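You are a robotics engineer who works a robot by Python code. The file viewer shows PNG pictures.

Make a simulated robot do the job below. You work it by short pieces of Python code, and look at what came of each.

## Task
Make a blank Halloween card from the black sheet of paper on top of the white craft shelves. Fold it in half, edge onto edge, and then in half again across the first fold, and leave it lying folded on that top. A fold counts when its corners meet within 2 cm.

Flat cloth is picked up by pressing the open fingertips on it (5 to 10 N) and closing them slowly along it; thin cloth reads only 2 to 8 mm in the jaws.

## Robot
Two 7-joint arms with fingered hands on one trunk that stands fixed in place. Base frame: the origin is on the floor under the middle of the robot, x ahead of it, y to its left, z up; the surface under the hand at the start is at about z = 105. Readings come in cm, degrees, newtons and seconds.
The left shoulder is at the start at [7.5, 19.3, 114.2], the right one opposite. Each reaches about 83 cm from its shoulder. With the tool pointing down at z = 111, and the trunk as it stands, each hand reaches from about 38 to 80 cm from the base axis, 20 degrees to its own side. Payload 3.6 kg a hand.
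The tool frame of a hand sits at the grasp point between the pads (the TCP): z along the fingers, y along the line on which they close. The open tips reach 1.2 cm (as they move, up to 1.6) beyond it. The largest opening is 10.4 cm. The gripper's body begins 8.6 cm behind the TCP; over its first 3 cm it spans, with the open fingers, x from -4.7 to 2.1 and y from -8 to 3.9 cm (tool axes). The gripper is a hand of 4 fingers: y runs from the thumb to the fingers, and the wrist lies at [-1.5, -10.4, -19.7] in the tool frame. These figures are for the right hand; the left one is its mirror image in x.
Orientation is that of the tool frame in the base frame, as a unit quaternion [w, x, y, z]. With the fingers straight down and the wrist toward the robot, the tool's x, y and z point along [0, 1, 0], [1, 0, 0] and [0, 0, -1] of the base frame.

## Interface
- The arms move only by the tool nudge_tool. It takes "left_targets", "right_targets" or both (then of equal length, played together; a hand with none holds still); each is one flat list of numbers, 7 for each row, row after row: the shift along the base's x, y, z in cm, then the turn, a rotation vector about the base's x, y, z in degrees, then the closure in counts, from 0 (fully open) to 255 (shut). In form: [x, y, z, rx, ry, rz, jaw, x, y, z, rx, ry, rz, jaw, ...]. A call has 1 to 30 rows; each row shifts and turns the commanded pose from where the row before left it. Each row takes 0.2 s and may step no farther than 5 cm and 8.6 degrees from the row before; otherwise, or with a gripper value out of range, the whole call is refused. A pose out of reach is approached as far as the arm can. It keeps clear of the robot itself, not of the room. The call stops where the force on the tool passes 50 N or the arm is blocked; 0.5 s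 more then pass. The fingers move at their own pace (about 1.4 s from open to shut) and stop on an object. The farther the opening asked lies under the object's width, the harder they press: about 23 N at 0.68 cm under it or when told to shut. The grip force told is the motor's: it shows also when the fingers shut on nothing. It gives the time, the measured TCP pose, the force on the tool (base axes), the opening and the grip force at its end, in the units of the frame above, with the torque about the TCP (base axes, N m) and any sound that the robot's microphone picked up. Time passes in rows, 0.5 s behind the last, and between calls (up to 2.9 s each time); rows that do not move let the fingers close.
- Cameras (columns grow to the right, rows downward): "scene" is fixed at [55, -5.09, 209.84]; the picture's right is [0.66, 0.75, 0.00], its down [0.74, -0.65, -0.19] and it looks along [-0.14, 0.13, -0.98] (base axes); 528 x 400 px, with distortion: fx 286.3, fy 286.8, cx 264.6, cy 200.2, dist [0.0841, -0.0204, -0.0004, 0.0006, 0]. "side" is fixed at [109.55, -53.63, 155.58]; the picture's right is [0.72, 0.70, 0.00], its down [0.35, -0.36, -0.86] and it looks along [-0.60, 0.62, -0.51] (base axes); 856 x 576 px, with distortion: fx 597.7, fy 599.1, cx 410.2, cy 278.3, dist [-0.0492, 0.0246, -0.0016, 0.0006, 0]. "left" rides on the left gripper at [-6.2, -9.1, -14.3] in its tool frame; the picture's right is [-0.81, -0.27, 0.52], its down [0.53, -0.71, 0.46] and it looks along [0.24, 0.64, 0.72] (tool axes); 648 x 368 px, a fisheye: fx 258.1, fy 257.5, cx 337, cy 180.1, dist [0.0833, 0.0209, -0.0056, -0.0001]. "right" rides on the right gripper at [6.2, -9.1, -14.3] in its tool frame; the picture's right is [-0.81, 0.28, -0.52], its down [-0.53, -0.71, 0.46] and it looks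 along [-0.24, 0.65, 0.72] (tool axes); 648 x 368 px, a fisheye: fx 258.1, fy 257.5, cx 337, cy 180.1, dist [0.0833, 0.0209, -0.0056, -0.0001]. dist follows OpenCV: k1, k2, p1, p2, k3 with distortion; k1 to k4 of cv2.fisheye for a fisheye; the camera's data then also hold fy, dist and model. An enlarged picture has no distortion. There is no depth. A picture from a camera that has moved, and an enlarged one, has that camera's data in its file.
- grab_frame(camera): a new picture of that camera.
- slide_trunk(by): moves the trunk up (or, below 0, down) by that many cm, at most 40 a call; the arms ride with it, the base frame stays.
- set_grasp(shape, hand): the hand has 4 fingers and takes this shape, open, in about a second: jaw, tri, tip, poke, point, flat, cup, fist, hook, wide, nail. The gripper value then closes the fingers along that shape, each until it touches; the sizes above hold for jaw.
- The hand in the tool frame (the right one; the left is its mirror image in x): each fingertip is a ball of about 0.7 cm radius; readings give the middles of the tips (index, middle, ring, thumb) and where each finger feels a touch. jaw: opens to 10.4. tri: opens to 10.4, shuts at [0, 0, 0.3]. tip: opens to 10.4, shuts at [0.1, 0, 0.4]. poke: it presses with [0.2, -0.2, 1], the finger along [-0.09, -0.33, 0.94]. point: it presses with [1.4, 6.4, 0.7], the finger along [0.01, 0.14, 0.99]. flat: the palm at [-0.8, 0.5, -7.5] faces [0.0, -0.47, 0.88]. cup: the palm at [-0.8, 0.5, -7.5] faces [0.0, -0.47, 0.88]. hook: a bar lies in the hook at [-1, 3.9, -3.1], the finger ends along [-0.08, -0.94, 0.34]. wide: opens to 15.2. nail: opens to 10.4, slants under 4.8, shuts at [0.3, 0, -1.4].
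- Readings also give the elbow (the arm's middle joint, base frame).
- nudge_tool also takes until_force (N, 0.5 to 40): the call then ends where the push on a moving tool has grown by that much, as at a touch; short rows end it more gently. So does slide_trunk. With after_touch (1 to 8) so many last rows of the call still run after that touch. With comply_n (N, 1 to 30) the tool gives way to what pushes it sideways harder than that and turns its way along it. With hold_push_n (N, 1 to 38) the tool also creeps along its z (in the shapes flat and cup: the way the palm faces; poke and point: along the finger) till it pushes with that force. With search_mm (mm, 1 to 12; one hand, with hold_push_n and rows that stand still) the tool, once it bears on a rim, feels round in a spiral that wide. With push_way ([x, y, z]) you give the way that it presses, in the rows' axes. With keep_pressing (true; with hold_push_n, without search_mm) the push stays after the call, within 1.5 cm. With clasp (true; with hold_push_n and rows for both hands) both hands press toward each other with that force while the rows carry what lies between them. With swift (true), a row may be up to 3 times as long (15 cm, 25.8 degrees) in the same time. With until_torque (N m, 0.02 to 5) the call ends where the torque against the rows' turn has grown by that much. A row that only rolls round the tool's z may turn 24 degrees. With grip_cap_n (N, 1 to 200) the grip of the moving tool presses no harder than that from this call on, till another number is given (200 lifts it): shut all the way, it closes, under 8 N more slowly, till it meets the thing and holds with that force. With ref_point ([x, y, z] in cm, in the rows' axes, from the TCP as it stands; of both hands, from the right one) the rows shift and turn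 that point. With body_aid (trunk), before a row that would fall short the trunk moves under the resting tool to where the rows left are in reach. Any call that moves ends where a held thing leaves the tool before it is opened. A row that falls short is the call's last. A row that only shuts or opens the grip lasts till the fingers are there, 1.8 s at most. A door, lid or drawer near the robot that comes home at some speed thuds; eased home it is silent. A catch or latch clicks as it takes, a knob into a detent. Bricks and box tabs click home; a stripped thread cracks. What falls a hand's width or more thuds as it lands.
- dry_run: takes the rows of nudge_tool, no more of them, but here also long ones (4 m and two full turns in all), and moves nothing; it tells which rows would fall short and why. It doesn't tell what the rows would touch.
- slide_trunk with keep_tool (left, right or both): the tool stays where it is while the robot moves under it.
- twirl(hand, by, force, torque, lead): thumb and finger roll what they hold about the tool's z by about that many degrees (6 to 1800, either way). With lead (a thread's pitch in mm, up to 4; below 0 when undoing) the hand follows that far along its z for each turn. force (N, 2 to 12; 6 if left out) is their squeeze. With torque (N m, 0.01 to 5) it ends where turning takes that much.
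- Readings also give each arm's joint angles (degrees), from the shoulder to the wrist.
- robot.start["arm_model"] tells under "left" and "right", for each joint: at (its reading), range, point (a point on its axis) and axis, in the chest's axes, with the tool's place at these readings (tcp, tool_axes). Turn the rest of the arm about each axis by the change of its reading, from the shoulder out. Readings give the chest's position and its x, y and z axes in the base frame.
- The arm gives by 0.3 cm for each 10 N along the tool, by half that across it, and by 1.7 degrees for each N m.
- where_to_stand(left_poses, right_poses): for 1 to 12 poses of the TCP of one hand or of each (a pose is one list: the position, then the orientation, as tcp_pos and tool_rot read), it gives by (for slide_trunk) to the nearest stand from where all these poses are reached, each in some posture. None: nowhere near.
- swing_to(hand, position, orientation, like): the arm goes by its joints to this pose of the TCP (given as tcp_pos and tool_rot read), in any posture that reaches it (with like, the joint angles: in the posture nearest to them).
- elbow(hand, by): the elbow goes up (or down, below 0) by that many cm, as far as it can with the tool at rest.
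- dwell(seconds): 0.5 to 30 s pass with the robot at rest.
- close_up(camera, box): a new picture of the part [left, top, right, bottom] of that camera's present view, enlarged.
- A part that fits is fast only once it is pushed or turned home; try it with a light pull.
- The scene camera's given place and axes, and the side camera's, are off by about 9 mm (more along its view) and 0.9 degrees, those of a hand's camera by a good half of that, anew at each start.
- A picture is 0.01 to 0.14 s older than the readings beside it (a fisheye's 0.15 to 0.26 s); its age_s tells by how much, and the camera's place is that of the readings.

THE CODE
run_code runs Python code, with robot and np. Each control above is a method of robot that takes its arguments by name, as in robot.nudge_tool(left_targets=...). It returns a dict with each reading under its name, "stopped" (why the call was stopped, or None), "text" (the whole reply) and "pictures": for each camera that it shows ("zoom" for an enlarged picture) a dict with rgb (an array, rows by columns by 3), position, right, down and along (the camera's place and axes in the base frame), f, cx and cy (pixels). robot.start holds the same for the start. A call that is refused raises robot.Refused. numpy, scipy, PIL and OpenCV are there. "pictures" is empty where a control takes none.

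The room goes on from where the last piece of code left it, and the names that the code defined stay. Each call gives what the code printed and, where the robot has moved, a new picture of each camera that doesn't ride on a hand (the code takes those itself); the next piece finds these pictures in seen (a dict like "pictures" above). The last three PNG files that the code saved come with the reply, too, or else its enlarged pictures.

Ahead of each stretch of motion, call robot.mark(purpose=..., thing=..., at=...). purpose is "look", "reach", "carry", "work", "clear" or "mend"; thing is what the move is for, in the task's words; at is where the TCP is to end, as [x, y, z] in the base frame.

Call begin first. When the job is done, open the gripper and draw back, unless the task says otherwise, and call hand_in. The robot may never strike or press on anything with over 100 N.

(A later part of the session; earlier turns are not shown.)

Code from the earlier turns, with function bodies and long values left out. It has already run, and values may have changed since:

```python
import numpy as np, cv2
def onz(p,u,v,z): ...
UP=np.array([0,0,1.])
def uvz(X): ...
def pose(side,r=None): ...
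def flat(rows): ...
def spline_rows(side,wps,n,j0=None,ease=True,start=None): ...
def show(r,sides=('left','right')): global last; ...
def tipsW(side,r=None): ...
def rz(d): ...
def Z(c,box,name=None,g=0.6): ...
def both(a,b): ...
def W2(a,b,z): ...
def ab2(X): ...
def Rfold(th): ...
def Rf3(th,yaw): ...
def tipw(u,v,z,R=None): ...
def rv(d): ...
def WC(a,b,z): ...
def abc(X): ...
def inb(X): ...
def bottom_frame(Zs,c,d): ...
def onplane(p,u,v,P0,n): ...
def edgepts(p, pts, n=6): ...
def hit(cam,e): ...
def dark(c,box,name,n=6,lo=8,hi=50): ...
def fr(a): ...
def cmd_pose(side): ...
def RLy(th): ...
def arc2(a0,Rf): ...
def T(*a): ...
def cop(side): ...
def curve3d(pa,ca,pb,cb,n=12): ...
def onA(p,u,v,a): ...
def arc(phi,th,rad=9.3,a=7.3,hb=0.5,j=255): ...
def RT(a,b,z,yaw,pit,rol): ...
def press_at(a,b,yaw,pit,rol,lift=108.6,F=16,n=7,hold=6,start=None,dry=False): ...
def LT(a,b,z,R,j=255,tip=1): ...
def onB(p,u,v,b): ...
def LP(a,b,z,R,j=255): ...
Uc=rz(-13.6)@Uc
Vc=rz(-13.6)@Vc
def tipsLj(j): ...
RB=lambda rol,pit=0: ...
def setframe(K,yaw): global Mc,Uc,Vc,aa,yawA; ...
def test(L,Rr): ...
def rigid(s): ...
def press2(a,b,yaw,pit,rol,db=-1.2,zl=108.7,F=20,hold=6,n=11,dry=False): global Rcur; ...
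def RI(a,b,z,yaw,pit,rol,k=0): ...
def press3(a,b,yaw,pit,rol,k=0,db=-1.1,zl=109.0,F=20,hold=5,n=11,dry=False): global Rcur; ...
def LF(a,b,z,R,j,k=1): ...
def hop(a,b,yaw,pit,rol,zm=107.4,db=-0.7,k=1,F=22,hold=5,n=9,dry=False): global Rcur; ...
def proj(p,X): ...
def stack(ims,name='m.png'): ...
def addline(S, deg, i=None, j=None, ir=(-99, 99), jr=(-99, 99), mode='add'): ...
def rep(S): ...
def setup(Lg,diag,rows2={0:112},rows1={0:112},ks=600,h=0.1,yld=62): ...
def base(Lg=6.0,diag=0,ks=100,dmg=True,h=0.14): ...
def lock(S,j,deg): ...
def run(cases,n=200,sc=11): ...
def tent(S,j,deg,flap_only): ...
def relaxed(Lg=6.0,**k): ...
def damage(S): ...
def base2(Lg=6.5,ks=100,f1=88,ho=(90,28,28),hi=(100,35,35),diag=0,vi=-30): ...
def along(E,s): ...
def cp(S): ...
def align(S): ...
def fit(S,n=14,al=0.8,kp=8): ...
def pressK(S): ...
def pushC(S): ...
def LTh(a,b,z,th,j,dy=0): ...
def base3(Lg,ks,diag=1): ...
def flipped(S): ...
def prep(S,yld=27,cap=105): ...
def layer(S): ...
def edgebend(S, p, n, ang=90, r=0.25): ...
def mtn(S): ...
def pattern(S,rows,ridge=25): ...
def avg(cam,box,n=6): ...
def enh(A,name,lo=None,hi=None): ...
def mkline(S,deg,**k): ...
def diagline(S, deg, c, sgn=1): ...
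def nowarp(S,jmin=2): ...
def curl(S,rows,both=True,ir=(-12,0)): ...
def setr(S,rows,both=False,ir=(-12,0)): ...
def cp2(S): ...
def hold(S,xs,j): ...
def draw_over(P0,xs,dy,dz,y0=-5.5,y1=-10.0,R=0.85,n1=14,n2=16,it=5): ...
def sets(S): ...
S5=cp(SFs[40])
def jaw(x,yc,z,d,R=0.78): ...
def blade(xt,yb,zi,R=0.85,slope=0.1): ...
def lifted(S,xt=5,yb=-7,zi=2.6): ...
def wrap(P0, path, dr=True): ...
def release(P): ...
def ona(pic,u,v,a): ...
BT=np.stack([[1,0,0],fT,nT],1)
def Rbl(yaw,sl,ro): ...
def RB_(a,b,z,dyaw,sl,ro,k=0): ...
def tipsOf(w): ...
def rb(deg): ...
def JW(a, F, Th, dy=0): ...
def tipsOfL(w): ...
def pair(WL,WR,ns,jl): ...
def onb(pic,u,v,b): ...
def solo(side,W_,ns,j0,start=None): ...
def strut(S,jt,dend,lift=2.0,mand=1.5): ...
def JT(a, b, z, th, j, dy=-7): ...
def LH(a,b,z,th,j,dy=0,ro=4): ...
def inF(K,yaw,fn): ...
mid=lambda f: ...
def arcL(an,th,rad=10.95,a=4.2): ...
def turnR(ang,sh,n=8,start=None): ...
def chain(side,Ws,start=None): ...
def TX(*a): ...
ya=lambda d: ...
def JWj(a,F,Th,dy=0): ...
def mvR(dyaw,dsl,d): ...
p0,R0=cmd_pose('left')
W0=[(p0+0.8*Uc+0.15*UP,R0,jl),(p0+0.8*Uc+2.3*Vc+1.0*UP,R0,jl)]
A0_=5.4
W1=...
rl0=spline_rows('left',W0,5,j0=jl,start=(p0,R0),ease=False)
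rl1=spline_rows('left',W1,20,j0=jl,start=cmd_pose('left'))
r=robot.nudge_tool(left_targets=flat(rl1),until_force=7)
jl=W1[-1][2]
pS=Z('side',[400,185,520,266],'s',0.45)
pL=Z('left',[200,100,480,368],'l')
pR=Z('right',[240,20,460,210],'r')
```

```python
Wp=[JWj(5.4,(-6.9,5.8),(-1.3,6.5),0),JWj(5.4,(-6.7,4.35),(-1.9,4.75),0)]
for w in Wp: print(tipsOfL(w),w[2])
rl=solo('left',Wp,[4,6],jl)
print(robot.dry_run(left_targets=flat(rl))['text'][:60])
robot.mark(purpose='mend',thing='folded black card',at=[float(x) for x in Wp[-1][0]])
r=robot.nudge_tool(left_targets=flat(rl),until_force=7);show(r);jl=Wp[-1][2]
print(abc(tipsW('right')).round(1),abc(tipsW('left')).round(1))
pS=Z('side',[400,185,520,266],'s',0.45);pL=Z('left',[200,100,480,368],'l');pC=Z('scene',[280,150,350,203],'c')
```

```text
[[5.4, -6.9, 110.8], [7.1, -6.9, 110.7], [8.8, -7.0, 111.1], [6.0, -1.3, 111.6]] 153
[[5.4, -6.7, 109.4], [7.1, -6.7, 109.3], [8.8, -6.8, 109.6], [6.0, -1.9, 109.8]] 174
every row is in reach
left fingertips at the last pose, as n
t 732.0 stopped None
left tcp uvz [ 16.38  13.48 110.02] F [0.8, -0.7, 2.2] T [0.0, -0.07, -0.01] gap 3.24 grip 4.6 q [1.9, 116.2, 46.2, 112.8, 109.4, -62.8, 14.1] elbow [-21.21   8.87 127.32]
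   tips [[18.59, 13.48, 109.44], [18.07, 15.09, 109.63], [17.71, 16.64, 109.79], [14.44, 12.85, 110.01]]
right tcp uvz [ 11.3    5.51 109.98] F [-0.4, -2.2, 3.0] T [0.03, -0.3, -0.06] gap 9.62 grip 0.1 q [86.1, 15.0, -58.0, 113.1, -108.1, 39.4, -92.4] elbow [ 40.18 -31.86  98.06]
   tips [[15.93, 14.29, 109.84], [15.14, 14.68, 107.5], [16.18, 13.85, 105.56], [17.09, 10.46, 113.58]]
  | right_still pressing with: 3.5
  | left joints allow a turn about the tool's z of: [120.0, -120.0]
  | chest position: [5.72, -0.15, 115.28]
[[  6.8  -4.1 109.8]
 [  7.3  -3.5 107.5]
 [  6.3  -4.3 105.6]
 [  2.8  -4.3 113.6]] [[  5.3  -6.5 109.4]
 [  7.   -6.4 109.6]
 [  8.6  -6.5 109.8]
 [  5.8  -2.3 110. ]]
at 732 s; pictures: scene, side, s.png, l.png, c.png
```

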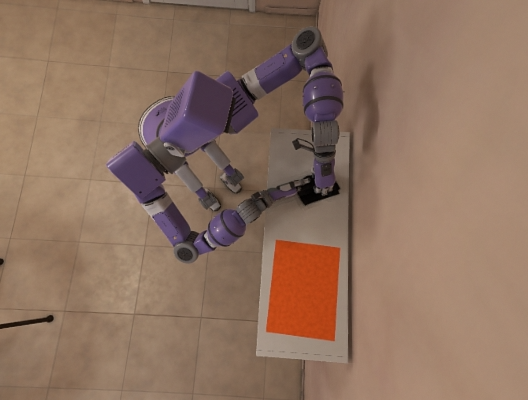

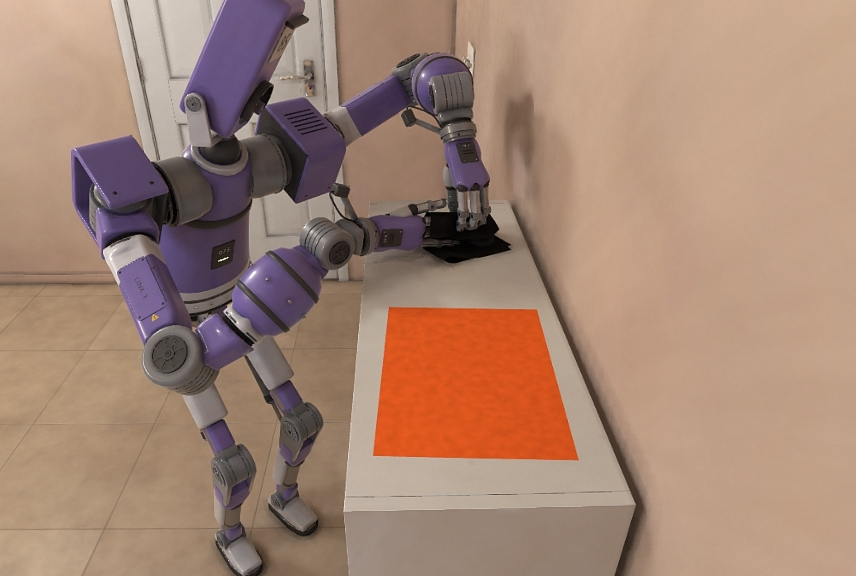

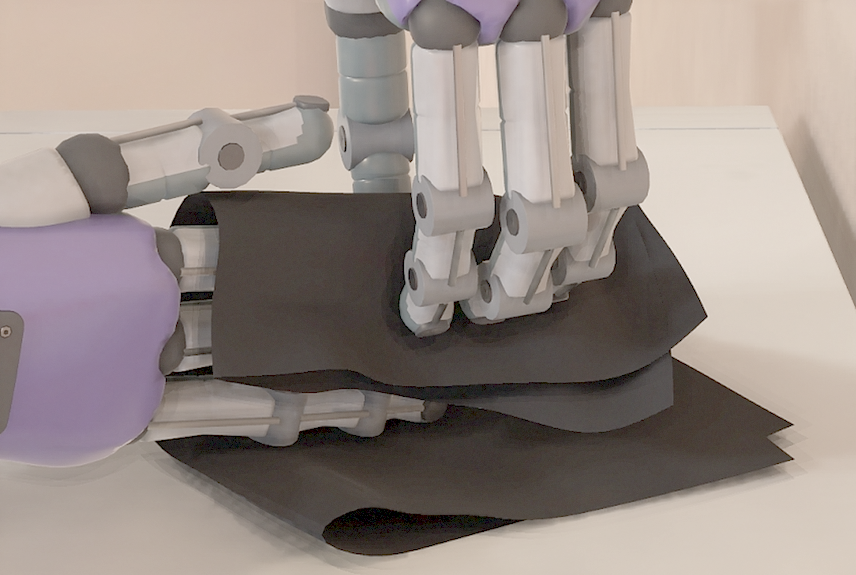

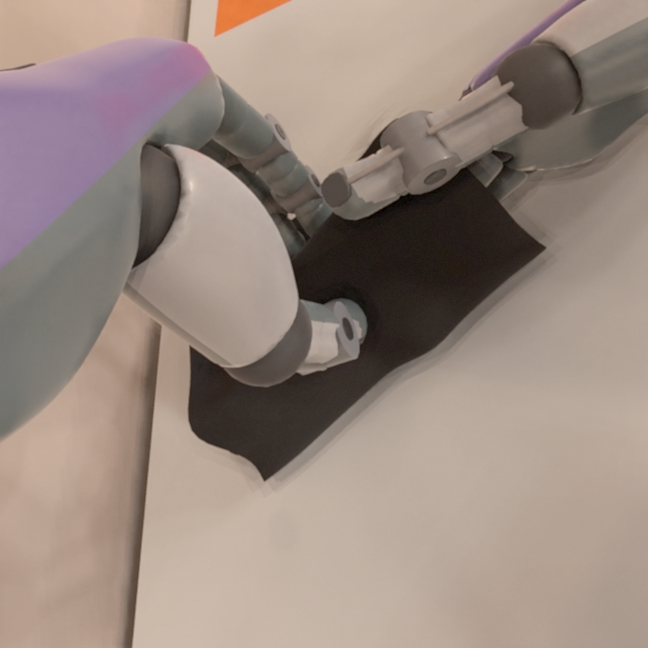

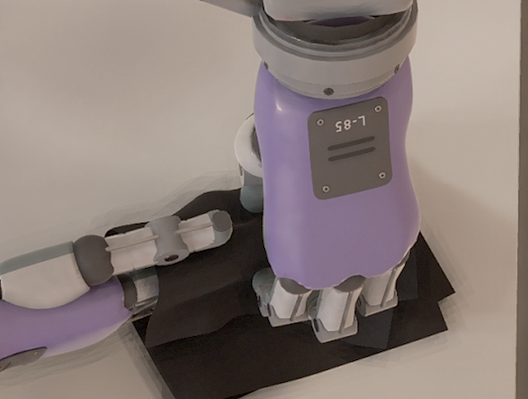

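```python
pR=Z('right',[260,40,480,200],'r');pC2=Z('scene',[310,165,350,205],'c2',0.4);pS2=Z('side',[470,200,520,255],'s2',0.4)
print('M2',ona(pS,212,377,-1.0),'ridge closed',ona(pS,200,192,-1.0))
for a_ in (11.5,12,12.5): print('C',ona(pS,707,317,a_),'B',ona(pS,673,403,a_),'ridge',ona(pS,638,205,a_))
print('Hf',abc(onz(pL,264,480,106.2)).round(1),'K',abc(onz(pL,546,247,106.2)).round(1),'ridge far',T((pL,192,428),(pS,638,205)))
```

```text
M2 [-1.0, -7.6, 108.9] ridge closed [-1.0, -6.5, 113.4]
C [11.5, -9.6, 109.5] B [11.5, -8.1, 106.4] ridge [11.5, -5.4, 110.8]
C [12.0, -8.6, 109.0] B [12.0, -7.2, 105.9] ridge [12.0, -4.4, 110.3]
C [12.5, -7.7, 108.5] B [12.5, -6.3, 105.3] ridge [12.5, -3.4, 109.8]
Hf [ 12.7   0.5 106.2] K [ -1.6  -2.2 106.2] ridge far ([13.4, -1.8, 109.0], [0.04, 0.04])
at 732 s; pictures: r.png, c2.png, s2.png
```

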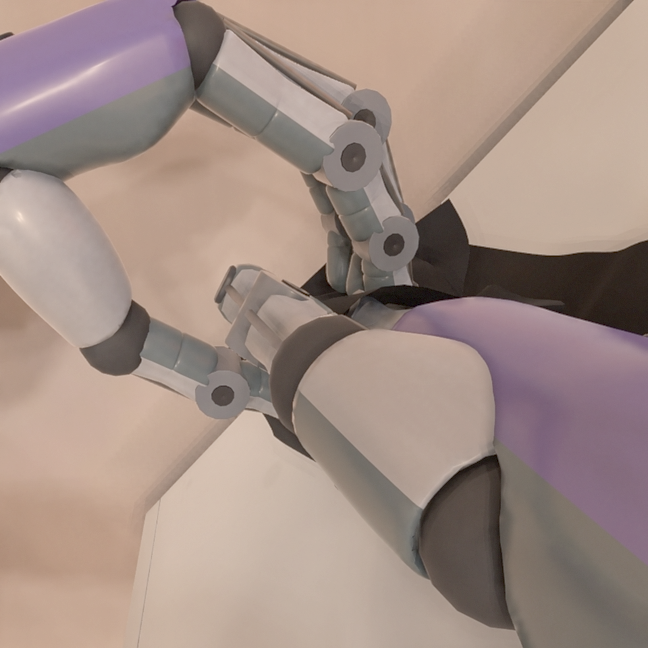

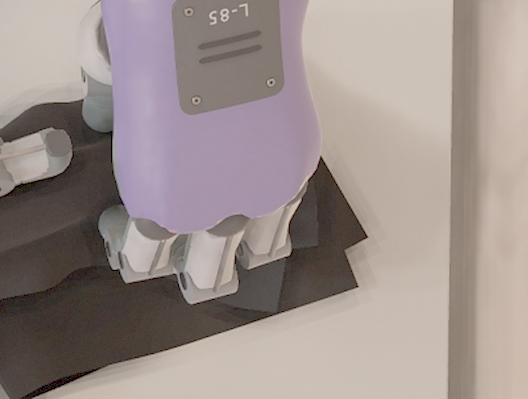

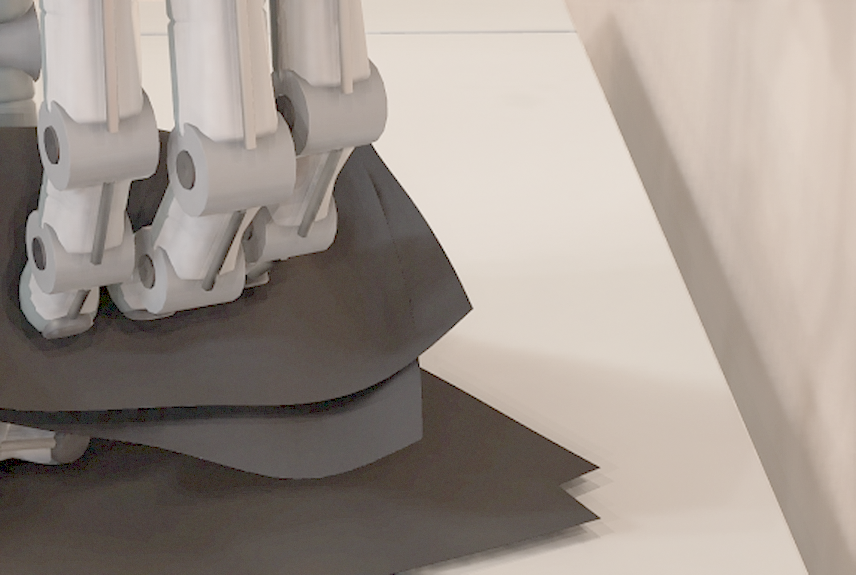

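```python
print('C',T((pS2,472,308),(pC2,318,245)),'B',T((pS2,423,440),(pC2,278,311)))
def prof(S,vals,rows=(5,6),both=True):
    S=cp(S);s1,so=S.sg
    for k,v in enumerate(vals):
        i=-1-k
        for j in rows:
            x=np.radians(v/len(rows))
            m=S.line(j=j,ir=(i,i+1));S.th0[m]=so*np.maximum(so*S.th0[m],x) if v>0 else S.th0[m]
            if both:
                m=S.line(j=j,ir=(-i-1,-i));S.th0[m]=-so*np.maximum(-so*S.th0[m],x) if v>0 else S.th0[m]
    return S
run([('8 cols 70',prof(S5,[70]*8+[45,20,0,0])),('8 cols 95',prof(S5,[95]*8+[60,30,0,0])),('full 70',prof(S5,[70]*12)),('full 95',prof(S5,[95]*12))],n=160)
```

```text
C ([11.9, -8.9, 109.2], [0.05, 0.05]) B ([10.3, -10.6, 107.7], [0.06, 0.06])
8 cols 70 159 0.0 6 {'A': [14.5, -10.3, 0.1], 'B': [14.2, -12.0, -0.0], 'C': [14.4, -11.4, 2.3], 'D': [14.7, -9.9, -0.0], 'M1': [-0.4, -9.6, 0.3], 'M2': [-0.8, -11.1, 1.4]}
      {'AD': 0.5, 'BC': 2.4, 'AB': 1.7, 'CD': 2.8, 'BD': 2.2, 'AC': 2.5, 'MM': 1.9, 'top': np.float64(3.7)}
8 cols 95 41 0.0 8 {'A': [14.5, -10.4, 0.1], 'B': [14.2, -11.6, -0.0], 'C': [14.5, -11.0, 1.6], 'D': [14.8, -9.9, -0.0], 'M1': [-0.4, -9.7, 0.3], 'M2': [-0.8, -10.3, 0.9]}
      {'AD': 0.6, 'BC': 1.7, 'AB': 1.2, 'CD': 2.0, 'BD': 1.8, 'AC': 1.6, 'MM': 0.9, 'top': np.float64(3.7)}
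full 70 159 0.01 14 {'A': [14.4, -10.5, 0.1], 'B': [14.4, -11.3, 0.1], 'C': [14.6, -10.7, 1.2], 'D': [14.7, -9.9, -0.0], 'M1': [-0.5, -9.6, 0.3], 'M2': [-0.7, -10.7, 0.7]}
      {'AD': 0.7, 'BC': 1.3, 'AB': 0.8, 'CD': 1.4, 'BD': 1.4, 'AC': 1.1, 'MM': 1.2, 'top': np.float64(3.9)}
full 95 159 0.01 21 {'A': [14.4, -10.5, 0.1], 'B': [14.4, -10.6, 0.4], 'C': [14.7, -10.0, 1.5], 'D': [14.7, -10.0, -0.0], 'M1': [-0.5, -9.7, 0.3], 'M2': [-0.6, -10.0, 0.9]}
      {'AD': 0.6, 'BC': 1.3, 'AB': 0.3, 'CD': 1.5, 'BD': 0.8, 'AC': 1.5, 'MM': 0.7, 'top': np.float64(4.6)}
at 732 s; pictures: m.png
```

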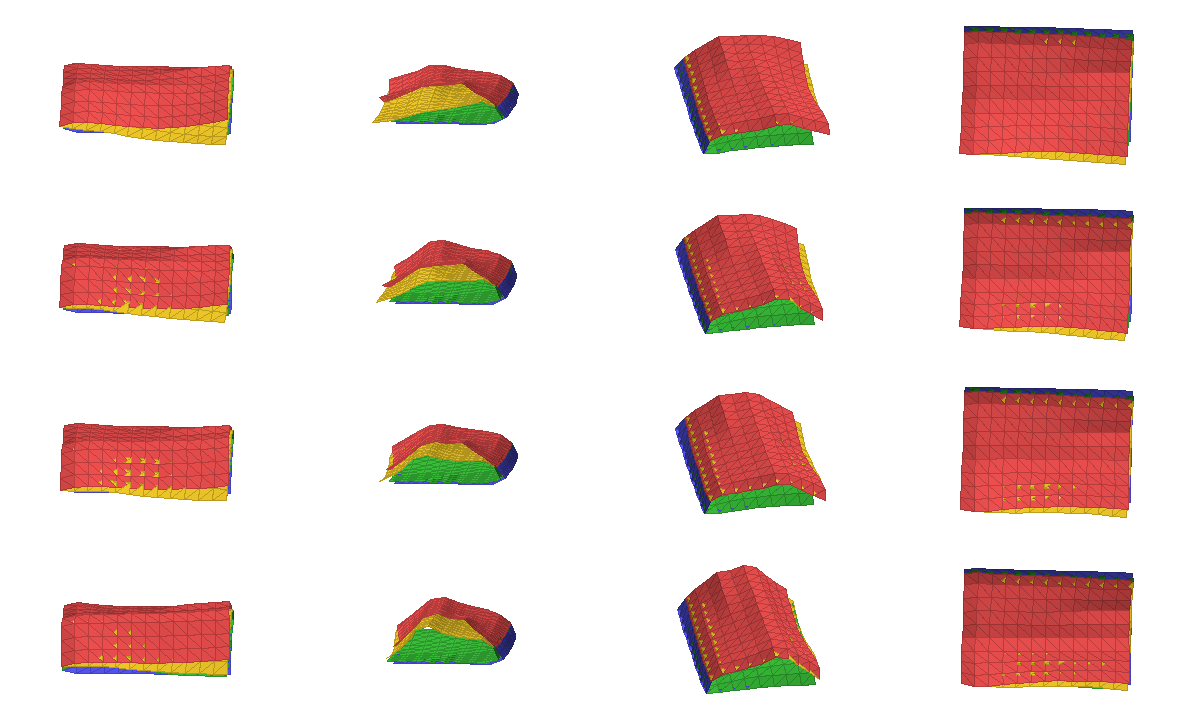

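```python
setframe(WC(-1.6,-2.2,0),73.2);print(abc(tipsW('right')).round(1),abc(tipsW('left')).round(1))
p0,R0=cmd_pose('left');print(abc(p0),abc(pose('left')[0]),uvz(p0+5.7*Uc+R0@np.array([1.5,-10.4,-19.7])))
rl=[[0,0,0.05,0,0,0,160]]*2+[list(Uc*0.4)+[0,0,0,160]]*5+[list(Uc*0.35-0.1*UP)+[0,0,0,j] for j in (165,170,174)]
print(robot.dry_run(left_targets=flat(rl+[list(Uc*2.7)+[0,0,0,180]]))['text'][:60])
robot.mark(purpose='mend',thing='folded black card',at=[float(x) for x in p0+3.05*Uc])
r=robot.nudge_tool(left_targets=flat(rl),until_force=7);show(r);jl=174
print(abc(tipsW('right')).round(1),abc(tipsW('left')).round(1))
pS=Z('side',[410,185,530,266],'s',0.45);pL=Z('left',[200,100,480,368],'l');pC=Z('scene',[280,150,350,203],'c')
```

```text
[[  7.8  -3.5 109.8]
 [  8.5  -2.9 107.5]
 [  7.3  -3.5 105.6]
 [  3.9  -2.8 113.6]] [[  6.   -5.5 109.4]
 [  7.6  -5.7 109.6]
 [  9.2  -6.1 109.8]
 [  7.2  -1.5 110. ]]
[  7.17  -3.53 109.83] [  6.93  -3.51 110.02] [  4.94  17.89 130.3 ]
every row is in reach
left fingertips at the last pose, as n
t 735.2 stopped None
left tcp uvz [ 14.95  16.4  109.6 ] F [-0.6, -0.9, 1.0] T [-0.02, -0.01, -0.03] gap 3.22 grip 2.0 q [1.5, 113.6, 45.3, 109.0, 109.8, -64.1, 8.1] elbow [-21.59   9.07 125.95]
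   tips [[17.36, 16.45, 109.01], [16.79, 17.93, 109.22], [16.11, 19.62, 109.4], [12.86, 15.76, 109.44]]
right tcp uvz [ 11.18   5.54 110.27] F [1.3, 0.3, 3.5] T [0.12, -0.42, 0.07] gap 0.0 grip 0.1 q [86.4, 15.0, -57.9, 113.0, -107.9, 39.4, -92.6] elbow [ 40.18 -31.69  98.24]
   tips [[15.67, 14.28, 110.27], [15.1, 14.88, 107.85], [16.11, 13.76, 105.71], [16.95, 10.47, 113.92]]
  | right_still pressing with: 3.5
  | left joints allow a turn about the tool's z of: [110.0, -130.0]
  | chest position: [5.74, -0.14, 115.27]
[[  8.   -3.2 110.3]
 [  8.7  -3.  107.9]
 [  7.3  -3.4 105.7]
 [  4.   -2.7 113.9]] [[  9.2  -5.7 109. ]
 [ 10.8  -5.8 109.2]
 [ 12.6  -5.9 109.4]
 [ 10.5  -1.3 109.4]]
at 736 s; pictures: scene, side, s.png, l.png, c.png
```

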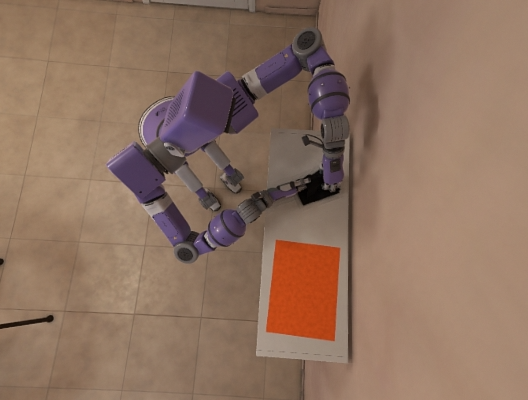

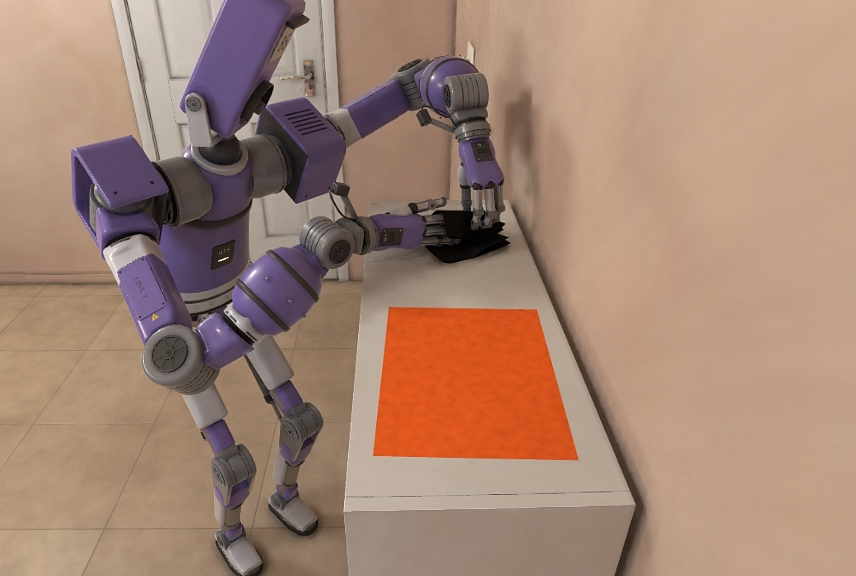

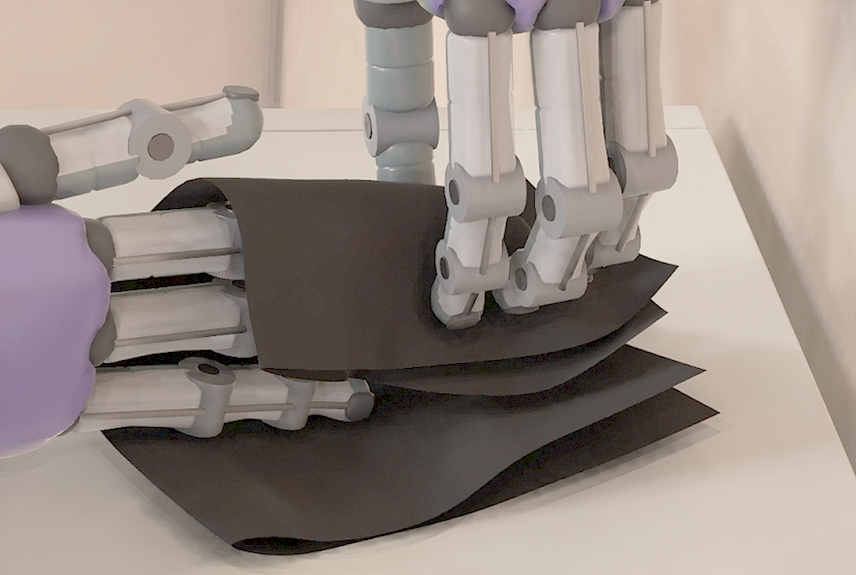

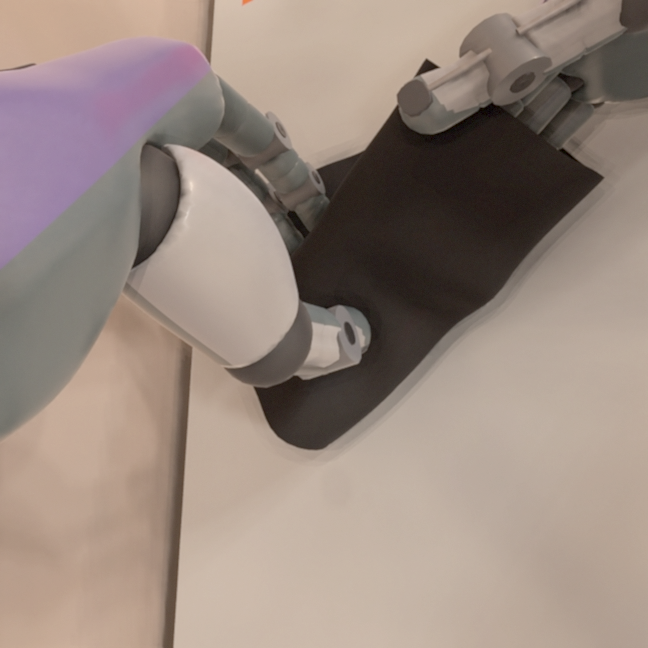

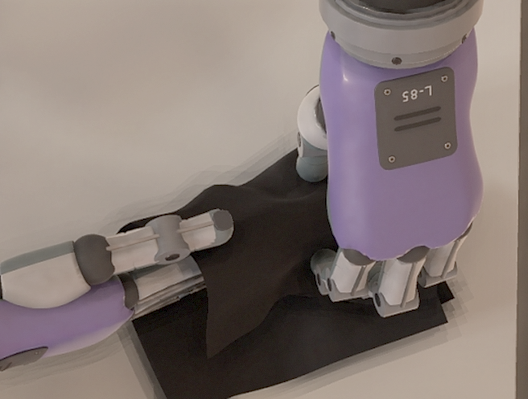

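```python
pR=Z('right',[260,40,480,200],'r');pC2=Z('scene',[310,160,355,205],'c2',0.4);pS2=Z('side',[470,200,525,255],'s2',0.4)
print('M2',T((pS,260,369),(pC,208,358),(pL,427,59)),'K',abc(onz(pL,604,177,106.5)).round(1),'Hf',abc(onz(pL,315,448,106.5)).round(1))
print('M1',abc(onz(pS,232,545,105.3)).round(1),'D',abc(onz(pS,719,412,105.4)).round(1))
```

```text
M2 ([1.6, -7.6, 109.6], [0.04, 0.16, 0.16]) K [  0.1  -0.5 106.5] Hf [ 14.8   0.5 106.5]
M1 [  0.5  -8.3 105.3] D [ 15.4  -8.6 105.4]
at 736 s; pictures: r.png, c2.png, s2.png
```

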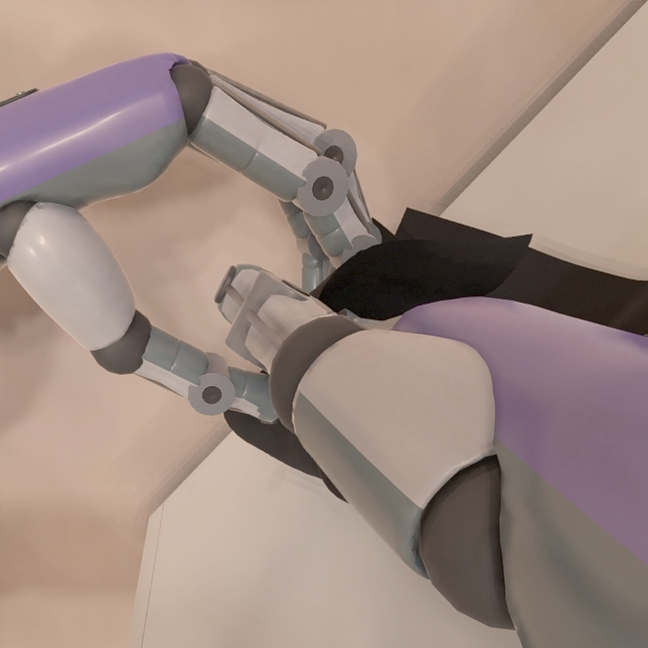

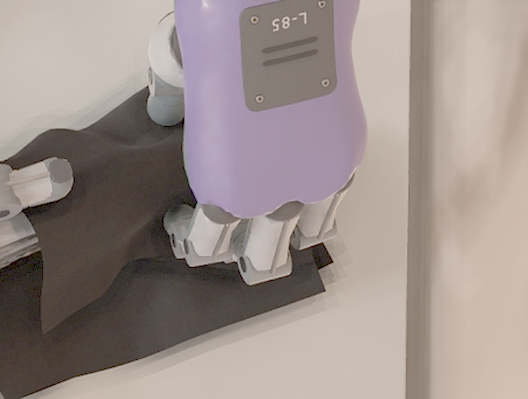

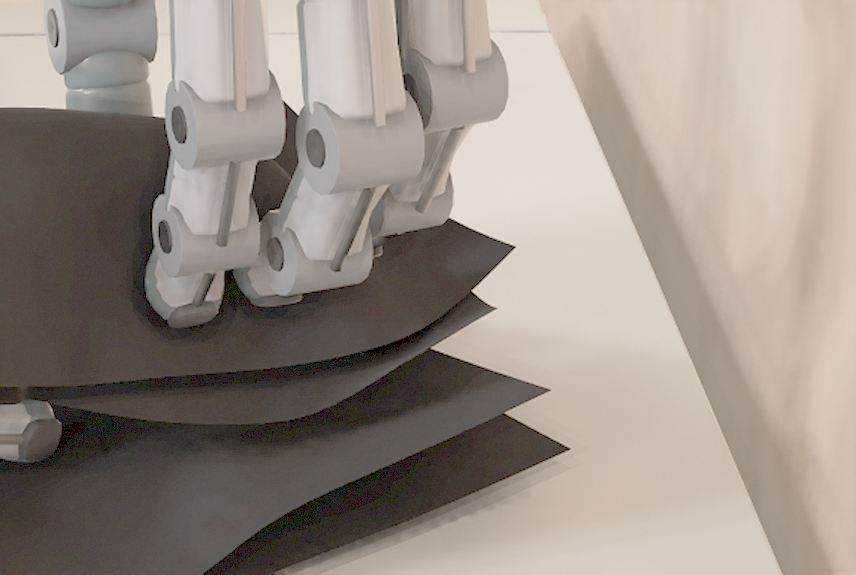

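```python
robot.mark(purpose='mend',thing='folded black card',at=[float(x) for x in pose('left')[0]])
r=robot.nudge_tool(left_targets=[0,0,0,0,0,0,184]+[0,0,0,0,0,0,194]*2);show(r,('left',));jl=194
pr,Rr=pose('right');fd=Rr@BT[:,1];fd=np.array([fd[0],fd[1],0]);fd/=np.linalg.norm(fd);print(ya(fd))
Wp=[(pr+0.35*UP-0.3*fd,Rr,0),(pr+0.35*UP-4.5*fd,Rr,0),(pr+0.5*UP-11.0*fd,rz(4)@Rr,0)]
rr=spline_rows('right',Wp,16,start=(pr,Rr))
print(robot.dry_run(right_targets=flat(rr))['text'][:300],tipsOf(Wp[-1]))
pS=Z('side',[410,185,530,266],'s',0.45);pL=Z('left',[200,100,480,368],'l')
```

```text
t 737.1 stopped None
left tcp uvz [ 14.94  16.36 109.61] F [0.4, 0.0, 0.2] T [0.01, -0.04, -0.02] gap 2.75 grip 8.2 q [1.6, 113.4, 45.3, 109.2, 109.7, -63.9, 8.2] elbow [-21.78   8.62 125.97]
   tips [[16.94, 16.22, 109.17], [16.58, 17.95, 109.16], [15.78, 19.5, 109.47], [13.39, 15.82, 109.53]]
  | left_mean force: [0.76, -0.39, 0.24]
  | right_mean force: [-0.54, 0.47, 3.81]
  | right_still pressing with: 3.5
  | left joints allow a turn about the tool's z of: [110.0, -130.0]
  | chest position: [5.73, -0.11, 115.27]
61.18854642743235
every row is in reach
right fingertips at the last pose, as now bent (base frame): [[42.0, 16.5, 110.4], [42.0, 17.2, 108.0], [42.8, 15.4, 106.0], [40.5, 12.7, 114.1]] [[-2.3, -0.5, 110.7], [-1.5, -0.7, 108.3], [-2.9, -0.4, 106.4], [-6.3, 0.2, 115.1]]
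at 738 s; pictures: scene, side, s.png, l.png
```

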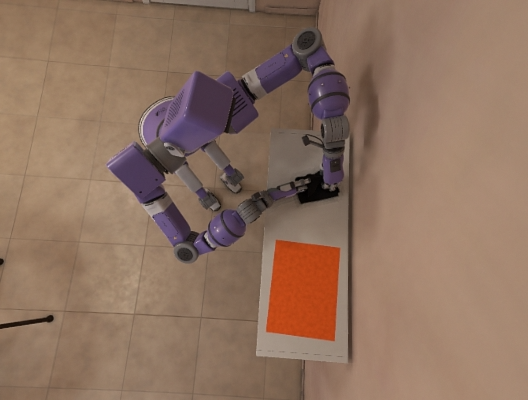

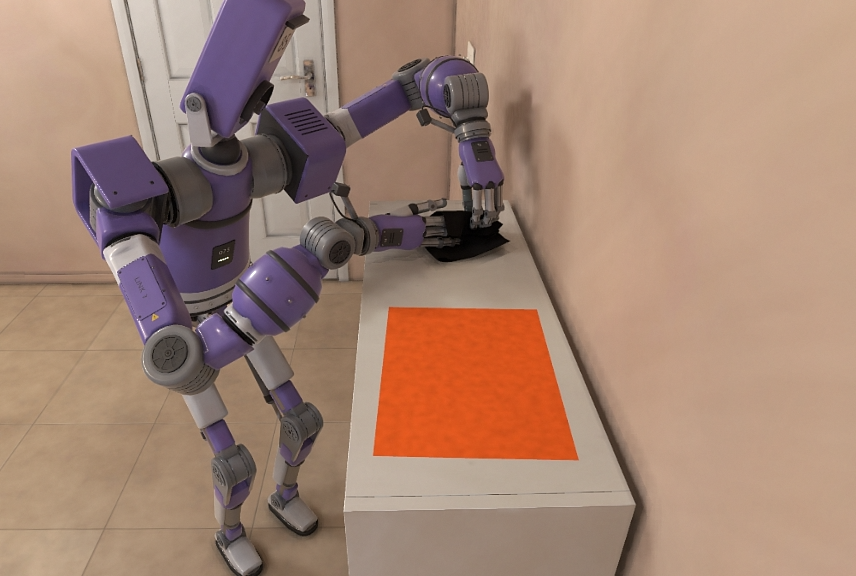

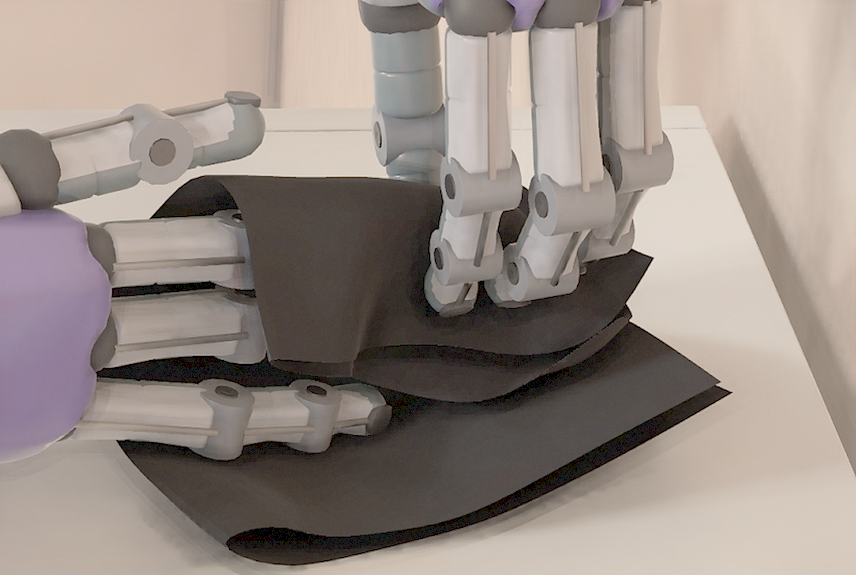

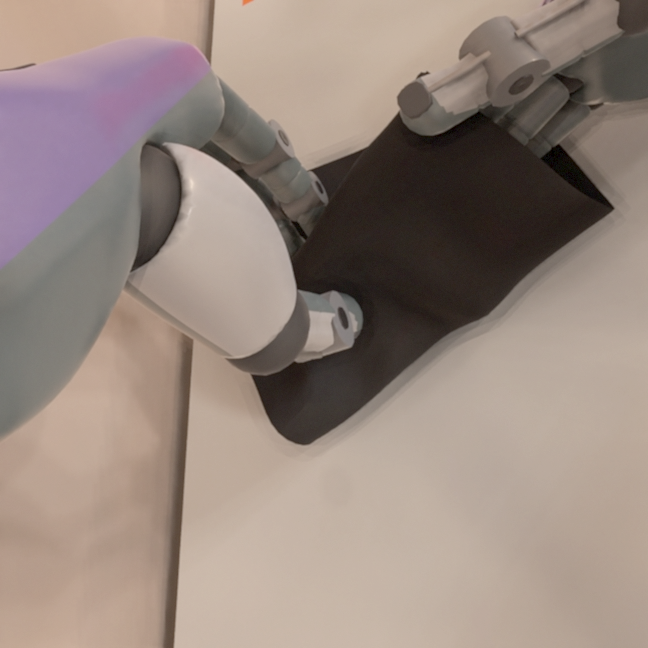

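```python
robot.mark(purpose='mend',thing='folded black card',at=[float(x) for x in Wp[-1][0]])
r=robot.nudge_tool(right_targets=flat(rr),until_force=9);show(r)
print(abc(tipsW('right')).round(1),abc(tipsW('left')).round(1))
pS=Z('side',[400,185,530,273],'s',0.45);pL=Z('left',[200,100,480,368],'l');pR=Z('right',[240,20,480,210],'r')
```

```text
t 743.2 stopped None
left tcp uvz [ 14.95  16.4  109.59] F [-0.7, -0.3, 0.3] T [0.0, -0.01, -0.02] gap 2.17 grip 0.2 q [1.5, 113.4, 45.3, 109.2, 109.7, -63.9, 8.2] elbow [-21.78   8.62 125.97]
   tips [[17.01, 16.36, 109.06], [16.39, 17.9, 109.03], [15.47, 19.38, 109.37], [13.09, 15.91, 109.37]]
right tcp uvz [ 14.07  -5.03 110.68] F [-0.2, 0.1, -0.5] T [0.0, -0.02, 0.0] gap 0.0 grip 0.1 q [81.0, 32.2, -51.2, 130.0, -94.3, 41.0, -97.2] elbow [ 43.24 -41.13  98.29]
   tips [[18.22, 4.08, 110.58], [17.48, 4.61, 108.11], [17.88, 3.27, 106.21], [19.52, 0.34, 114.21]]
  | right joints allow a turn about the tool's z of: [360.0, -40.0]
  | chest position: [5.76, -0.11, 115.27]
[[ -2.3  -1.1 110.6]
 [ -1.5  -0.6 108.1]
 [ -2.9  -0.4 106.2]
 [ -6.3  -0.6 114.2]] [[  9.2  -5.3 109.1]
 [ 10.9  -5.4 109. ]
 [ 12.6  -5.3 109.4]
 [ 10.5  -1.6 109.4]]
at 743 s; pictures: scene, side, s.png, l.png, r.png
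```

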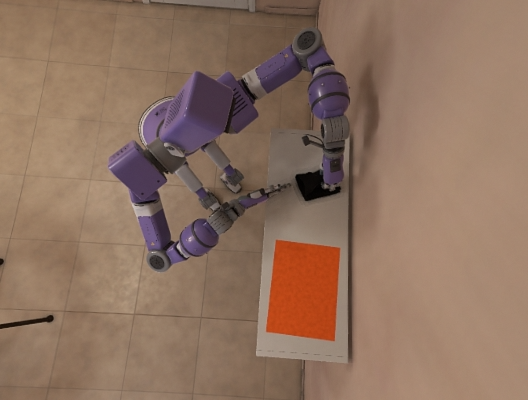

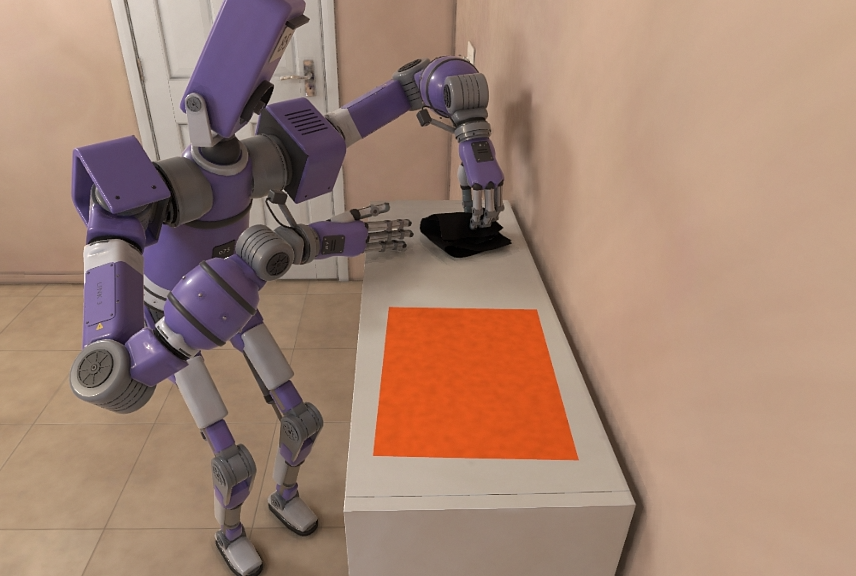

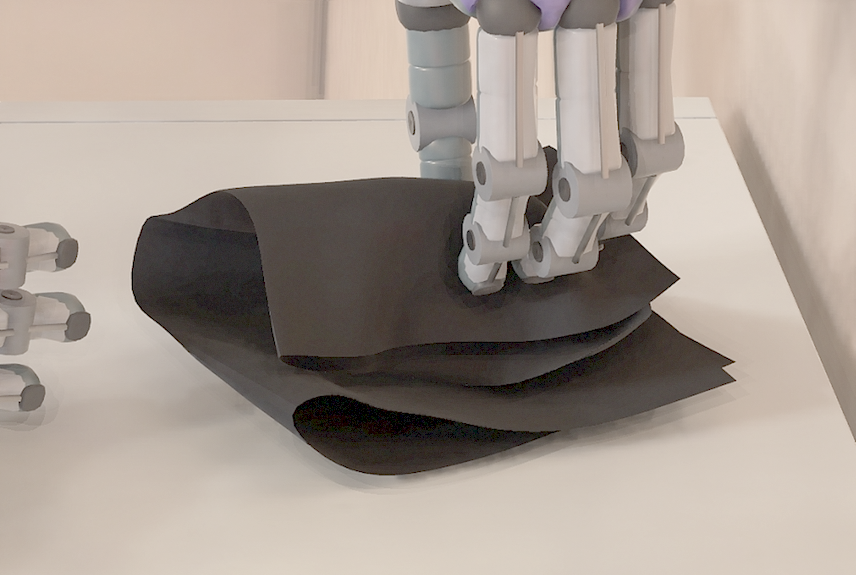

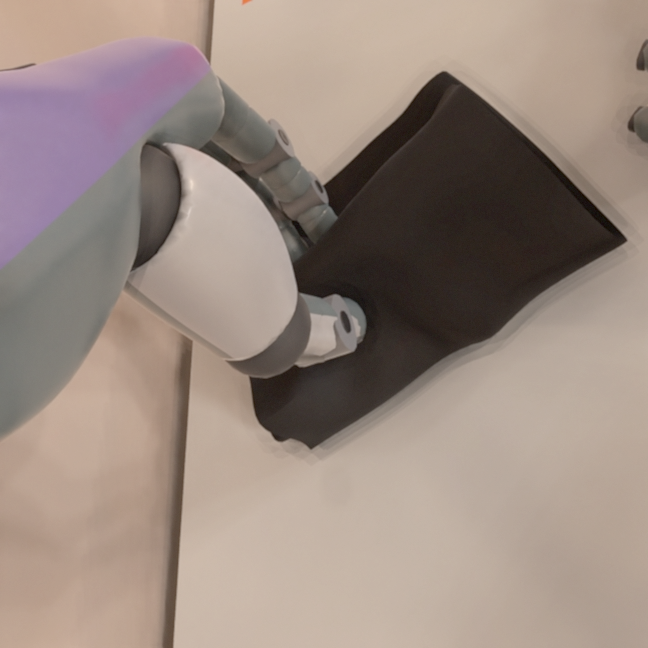

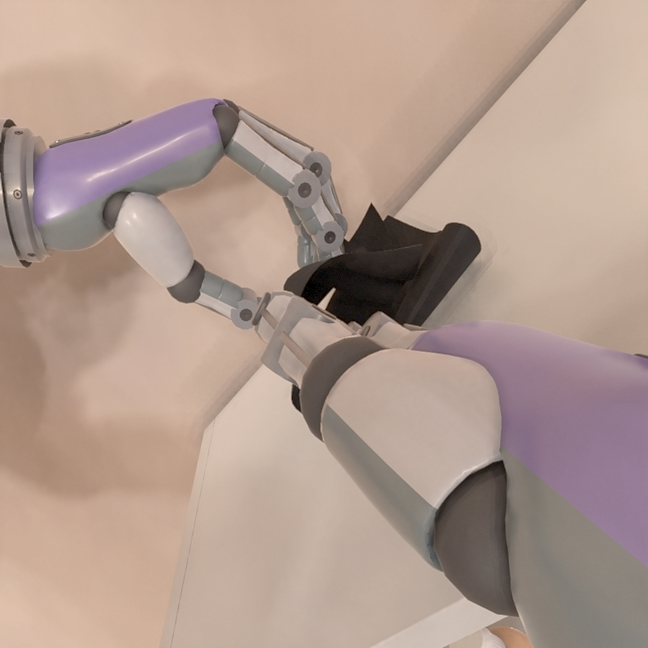

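```python
p0,R0=cmd_pose('left')
Wp=[(p0+0.1*UP,R0,150),(p0+2.0*UP,R0,125),(p0+7.0*UP+1.0*Vc-1.5*Uc,R0,125)]
rl=solo('left',Wp,[4,4,6],jl,start=(p0,R0));jl=125
robot.mark(purpose='clear',thing='folded black card',at=[float(x) for x in Wp[-1][0]])
r=robot.nudge_tool(left_targets=flat(rl));show(r,('left',))
pS=Z('side',[405,195,525,276],'s',0.45);pL=Z('left',[230,130,460,360],'l');pR=Z('right',[270,50,450,200],'r')
```

```text
t 747.4 stopped None
left tcp uvz [ 14.64  14.49 116.65] F [0.0, 0.1, -0.4] T [0.01, 0.03, 0.04] gap 5.26 grip 0.1 q [7.2, 117.9, 49.1, 104.7, 116.8, -71.6, 8.4] elbow [-21.29   7.79 128.86]
   tips [[18.01, 14.8, 116.0], [17.57, 16.43, 115.95], [17.07, 18.08, 116.27], [11.35, 13.63, 116.55]]
  | left joints allow a turn about the tool's z of: [100.0, -110.0]
  | chest position: [5.75, -0.12, 115.27]
at 747 s; pictures: scene, side, s.png, l.png, r.png
```

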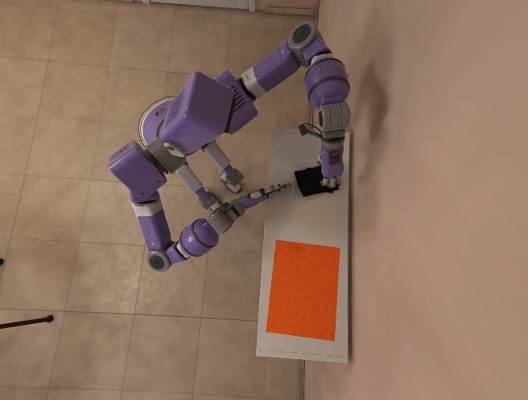

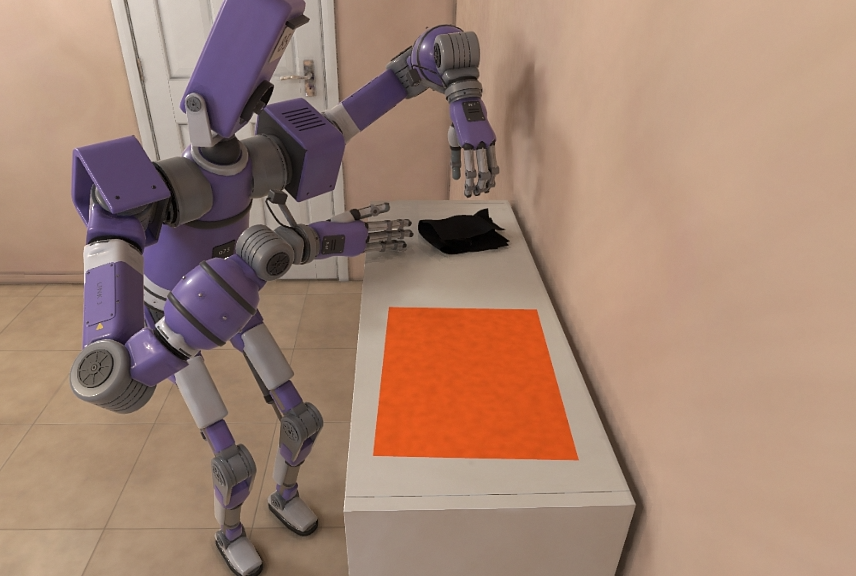

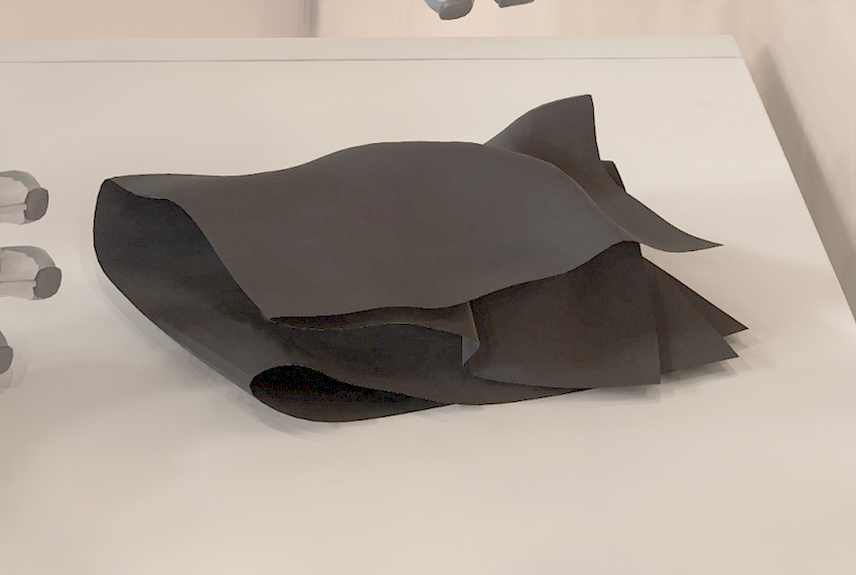

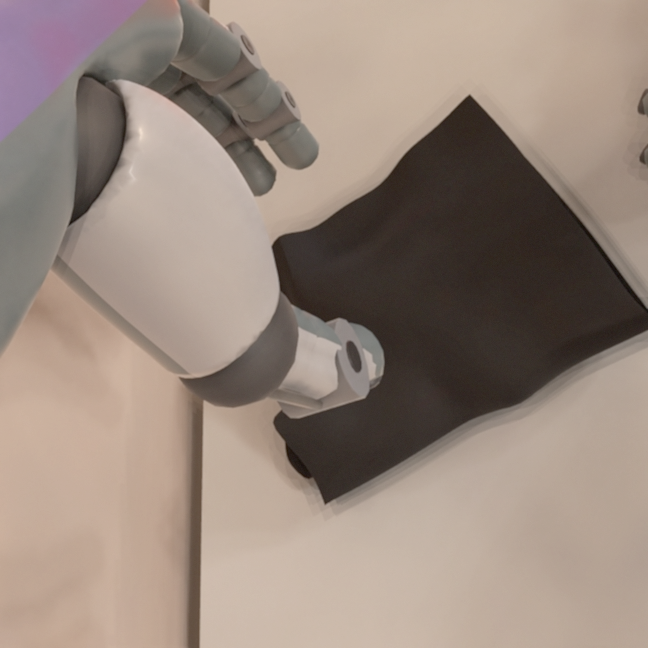

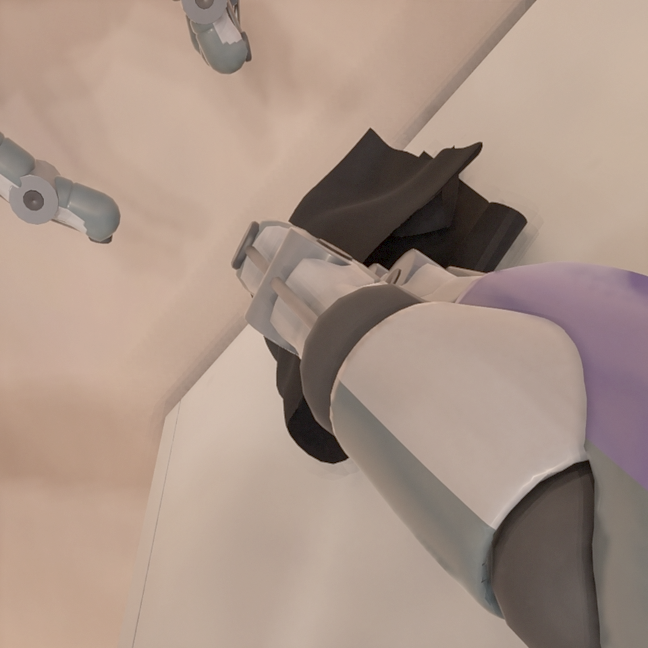

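```python
pC=Z('scene',[285,155,355,208],'c',0.45);pR2=Z('right',[350,65,430,125],'r2',0.4);pS2=Z('side',[460,200,520,255],'s2',0.4)
print('M2',T((pS,265,318),(pR,481,143),(pL,470,95)),'M1',T((pS,250,388),(pR,527,222)),'C',T((pS,724,245),(pR,371,128)))
print('D',abc(onz(pS,749,328,105.3)).round(1),'A',abc(onz(pS,738,356,105.4)).round(1),'B',abc(onz(pS,660,383,105.4)).round(1))
print('Hf',abc(onz(pL,325,503,106)).round(1),'far ridge',T((pS,592,95),(pL,275,422)))
```

```text
M2 ([1.0, -6.9, 108.9], [0.13, 0.08, 0.11]) M1 ([1.2, -6.1, 106.3], [0.23, 0.23]) C ([14.2, -8.4, 108.1], [0.27, 0.27])
D [ 15.9  -7.8 105.3] A [ 14.5  -9.1 105.4] B [ 11.8  -9.3 105.4]
Hf [ 16.4   1.3 106. ] far ridge ([15.1, -1.3, 109.6], [0.03, 0.03])
at 747 s; pictures: c.png, r2.png, s2.png
```

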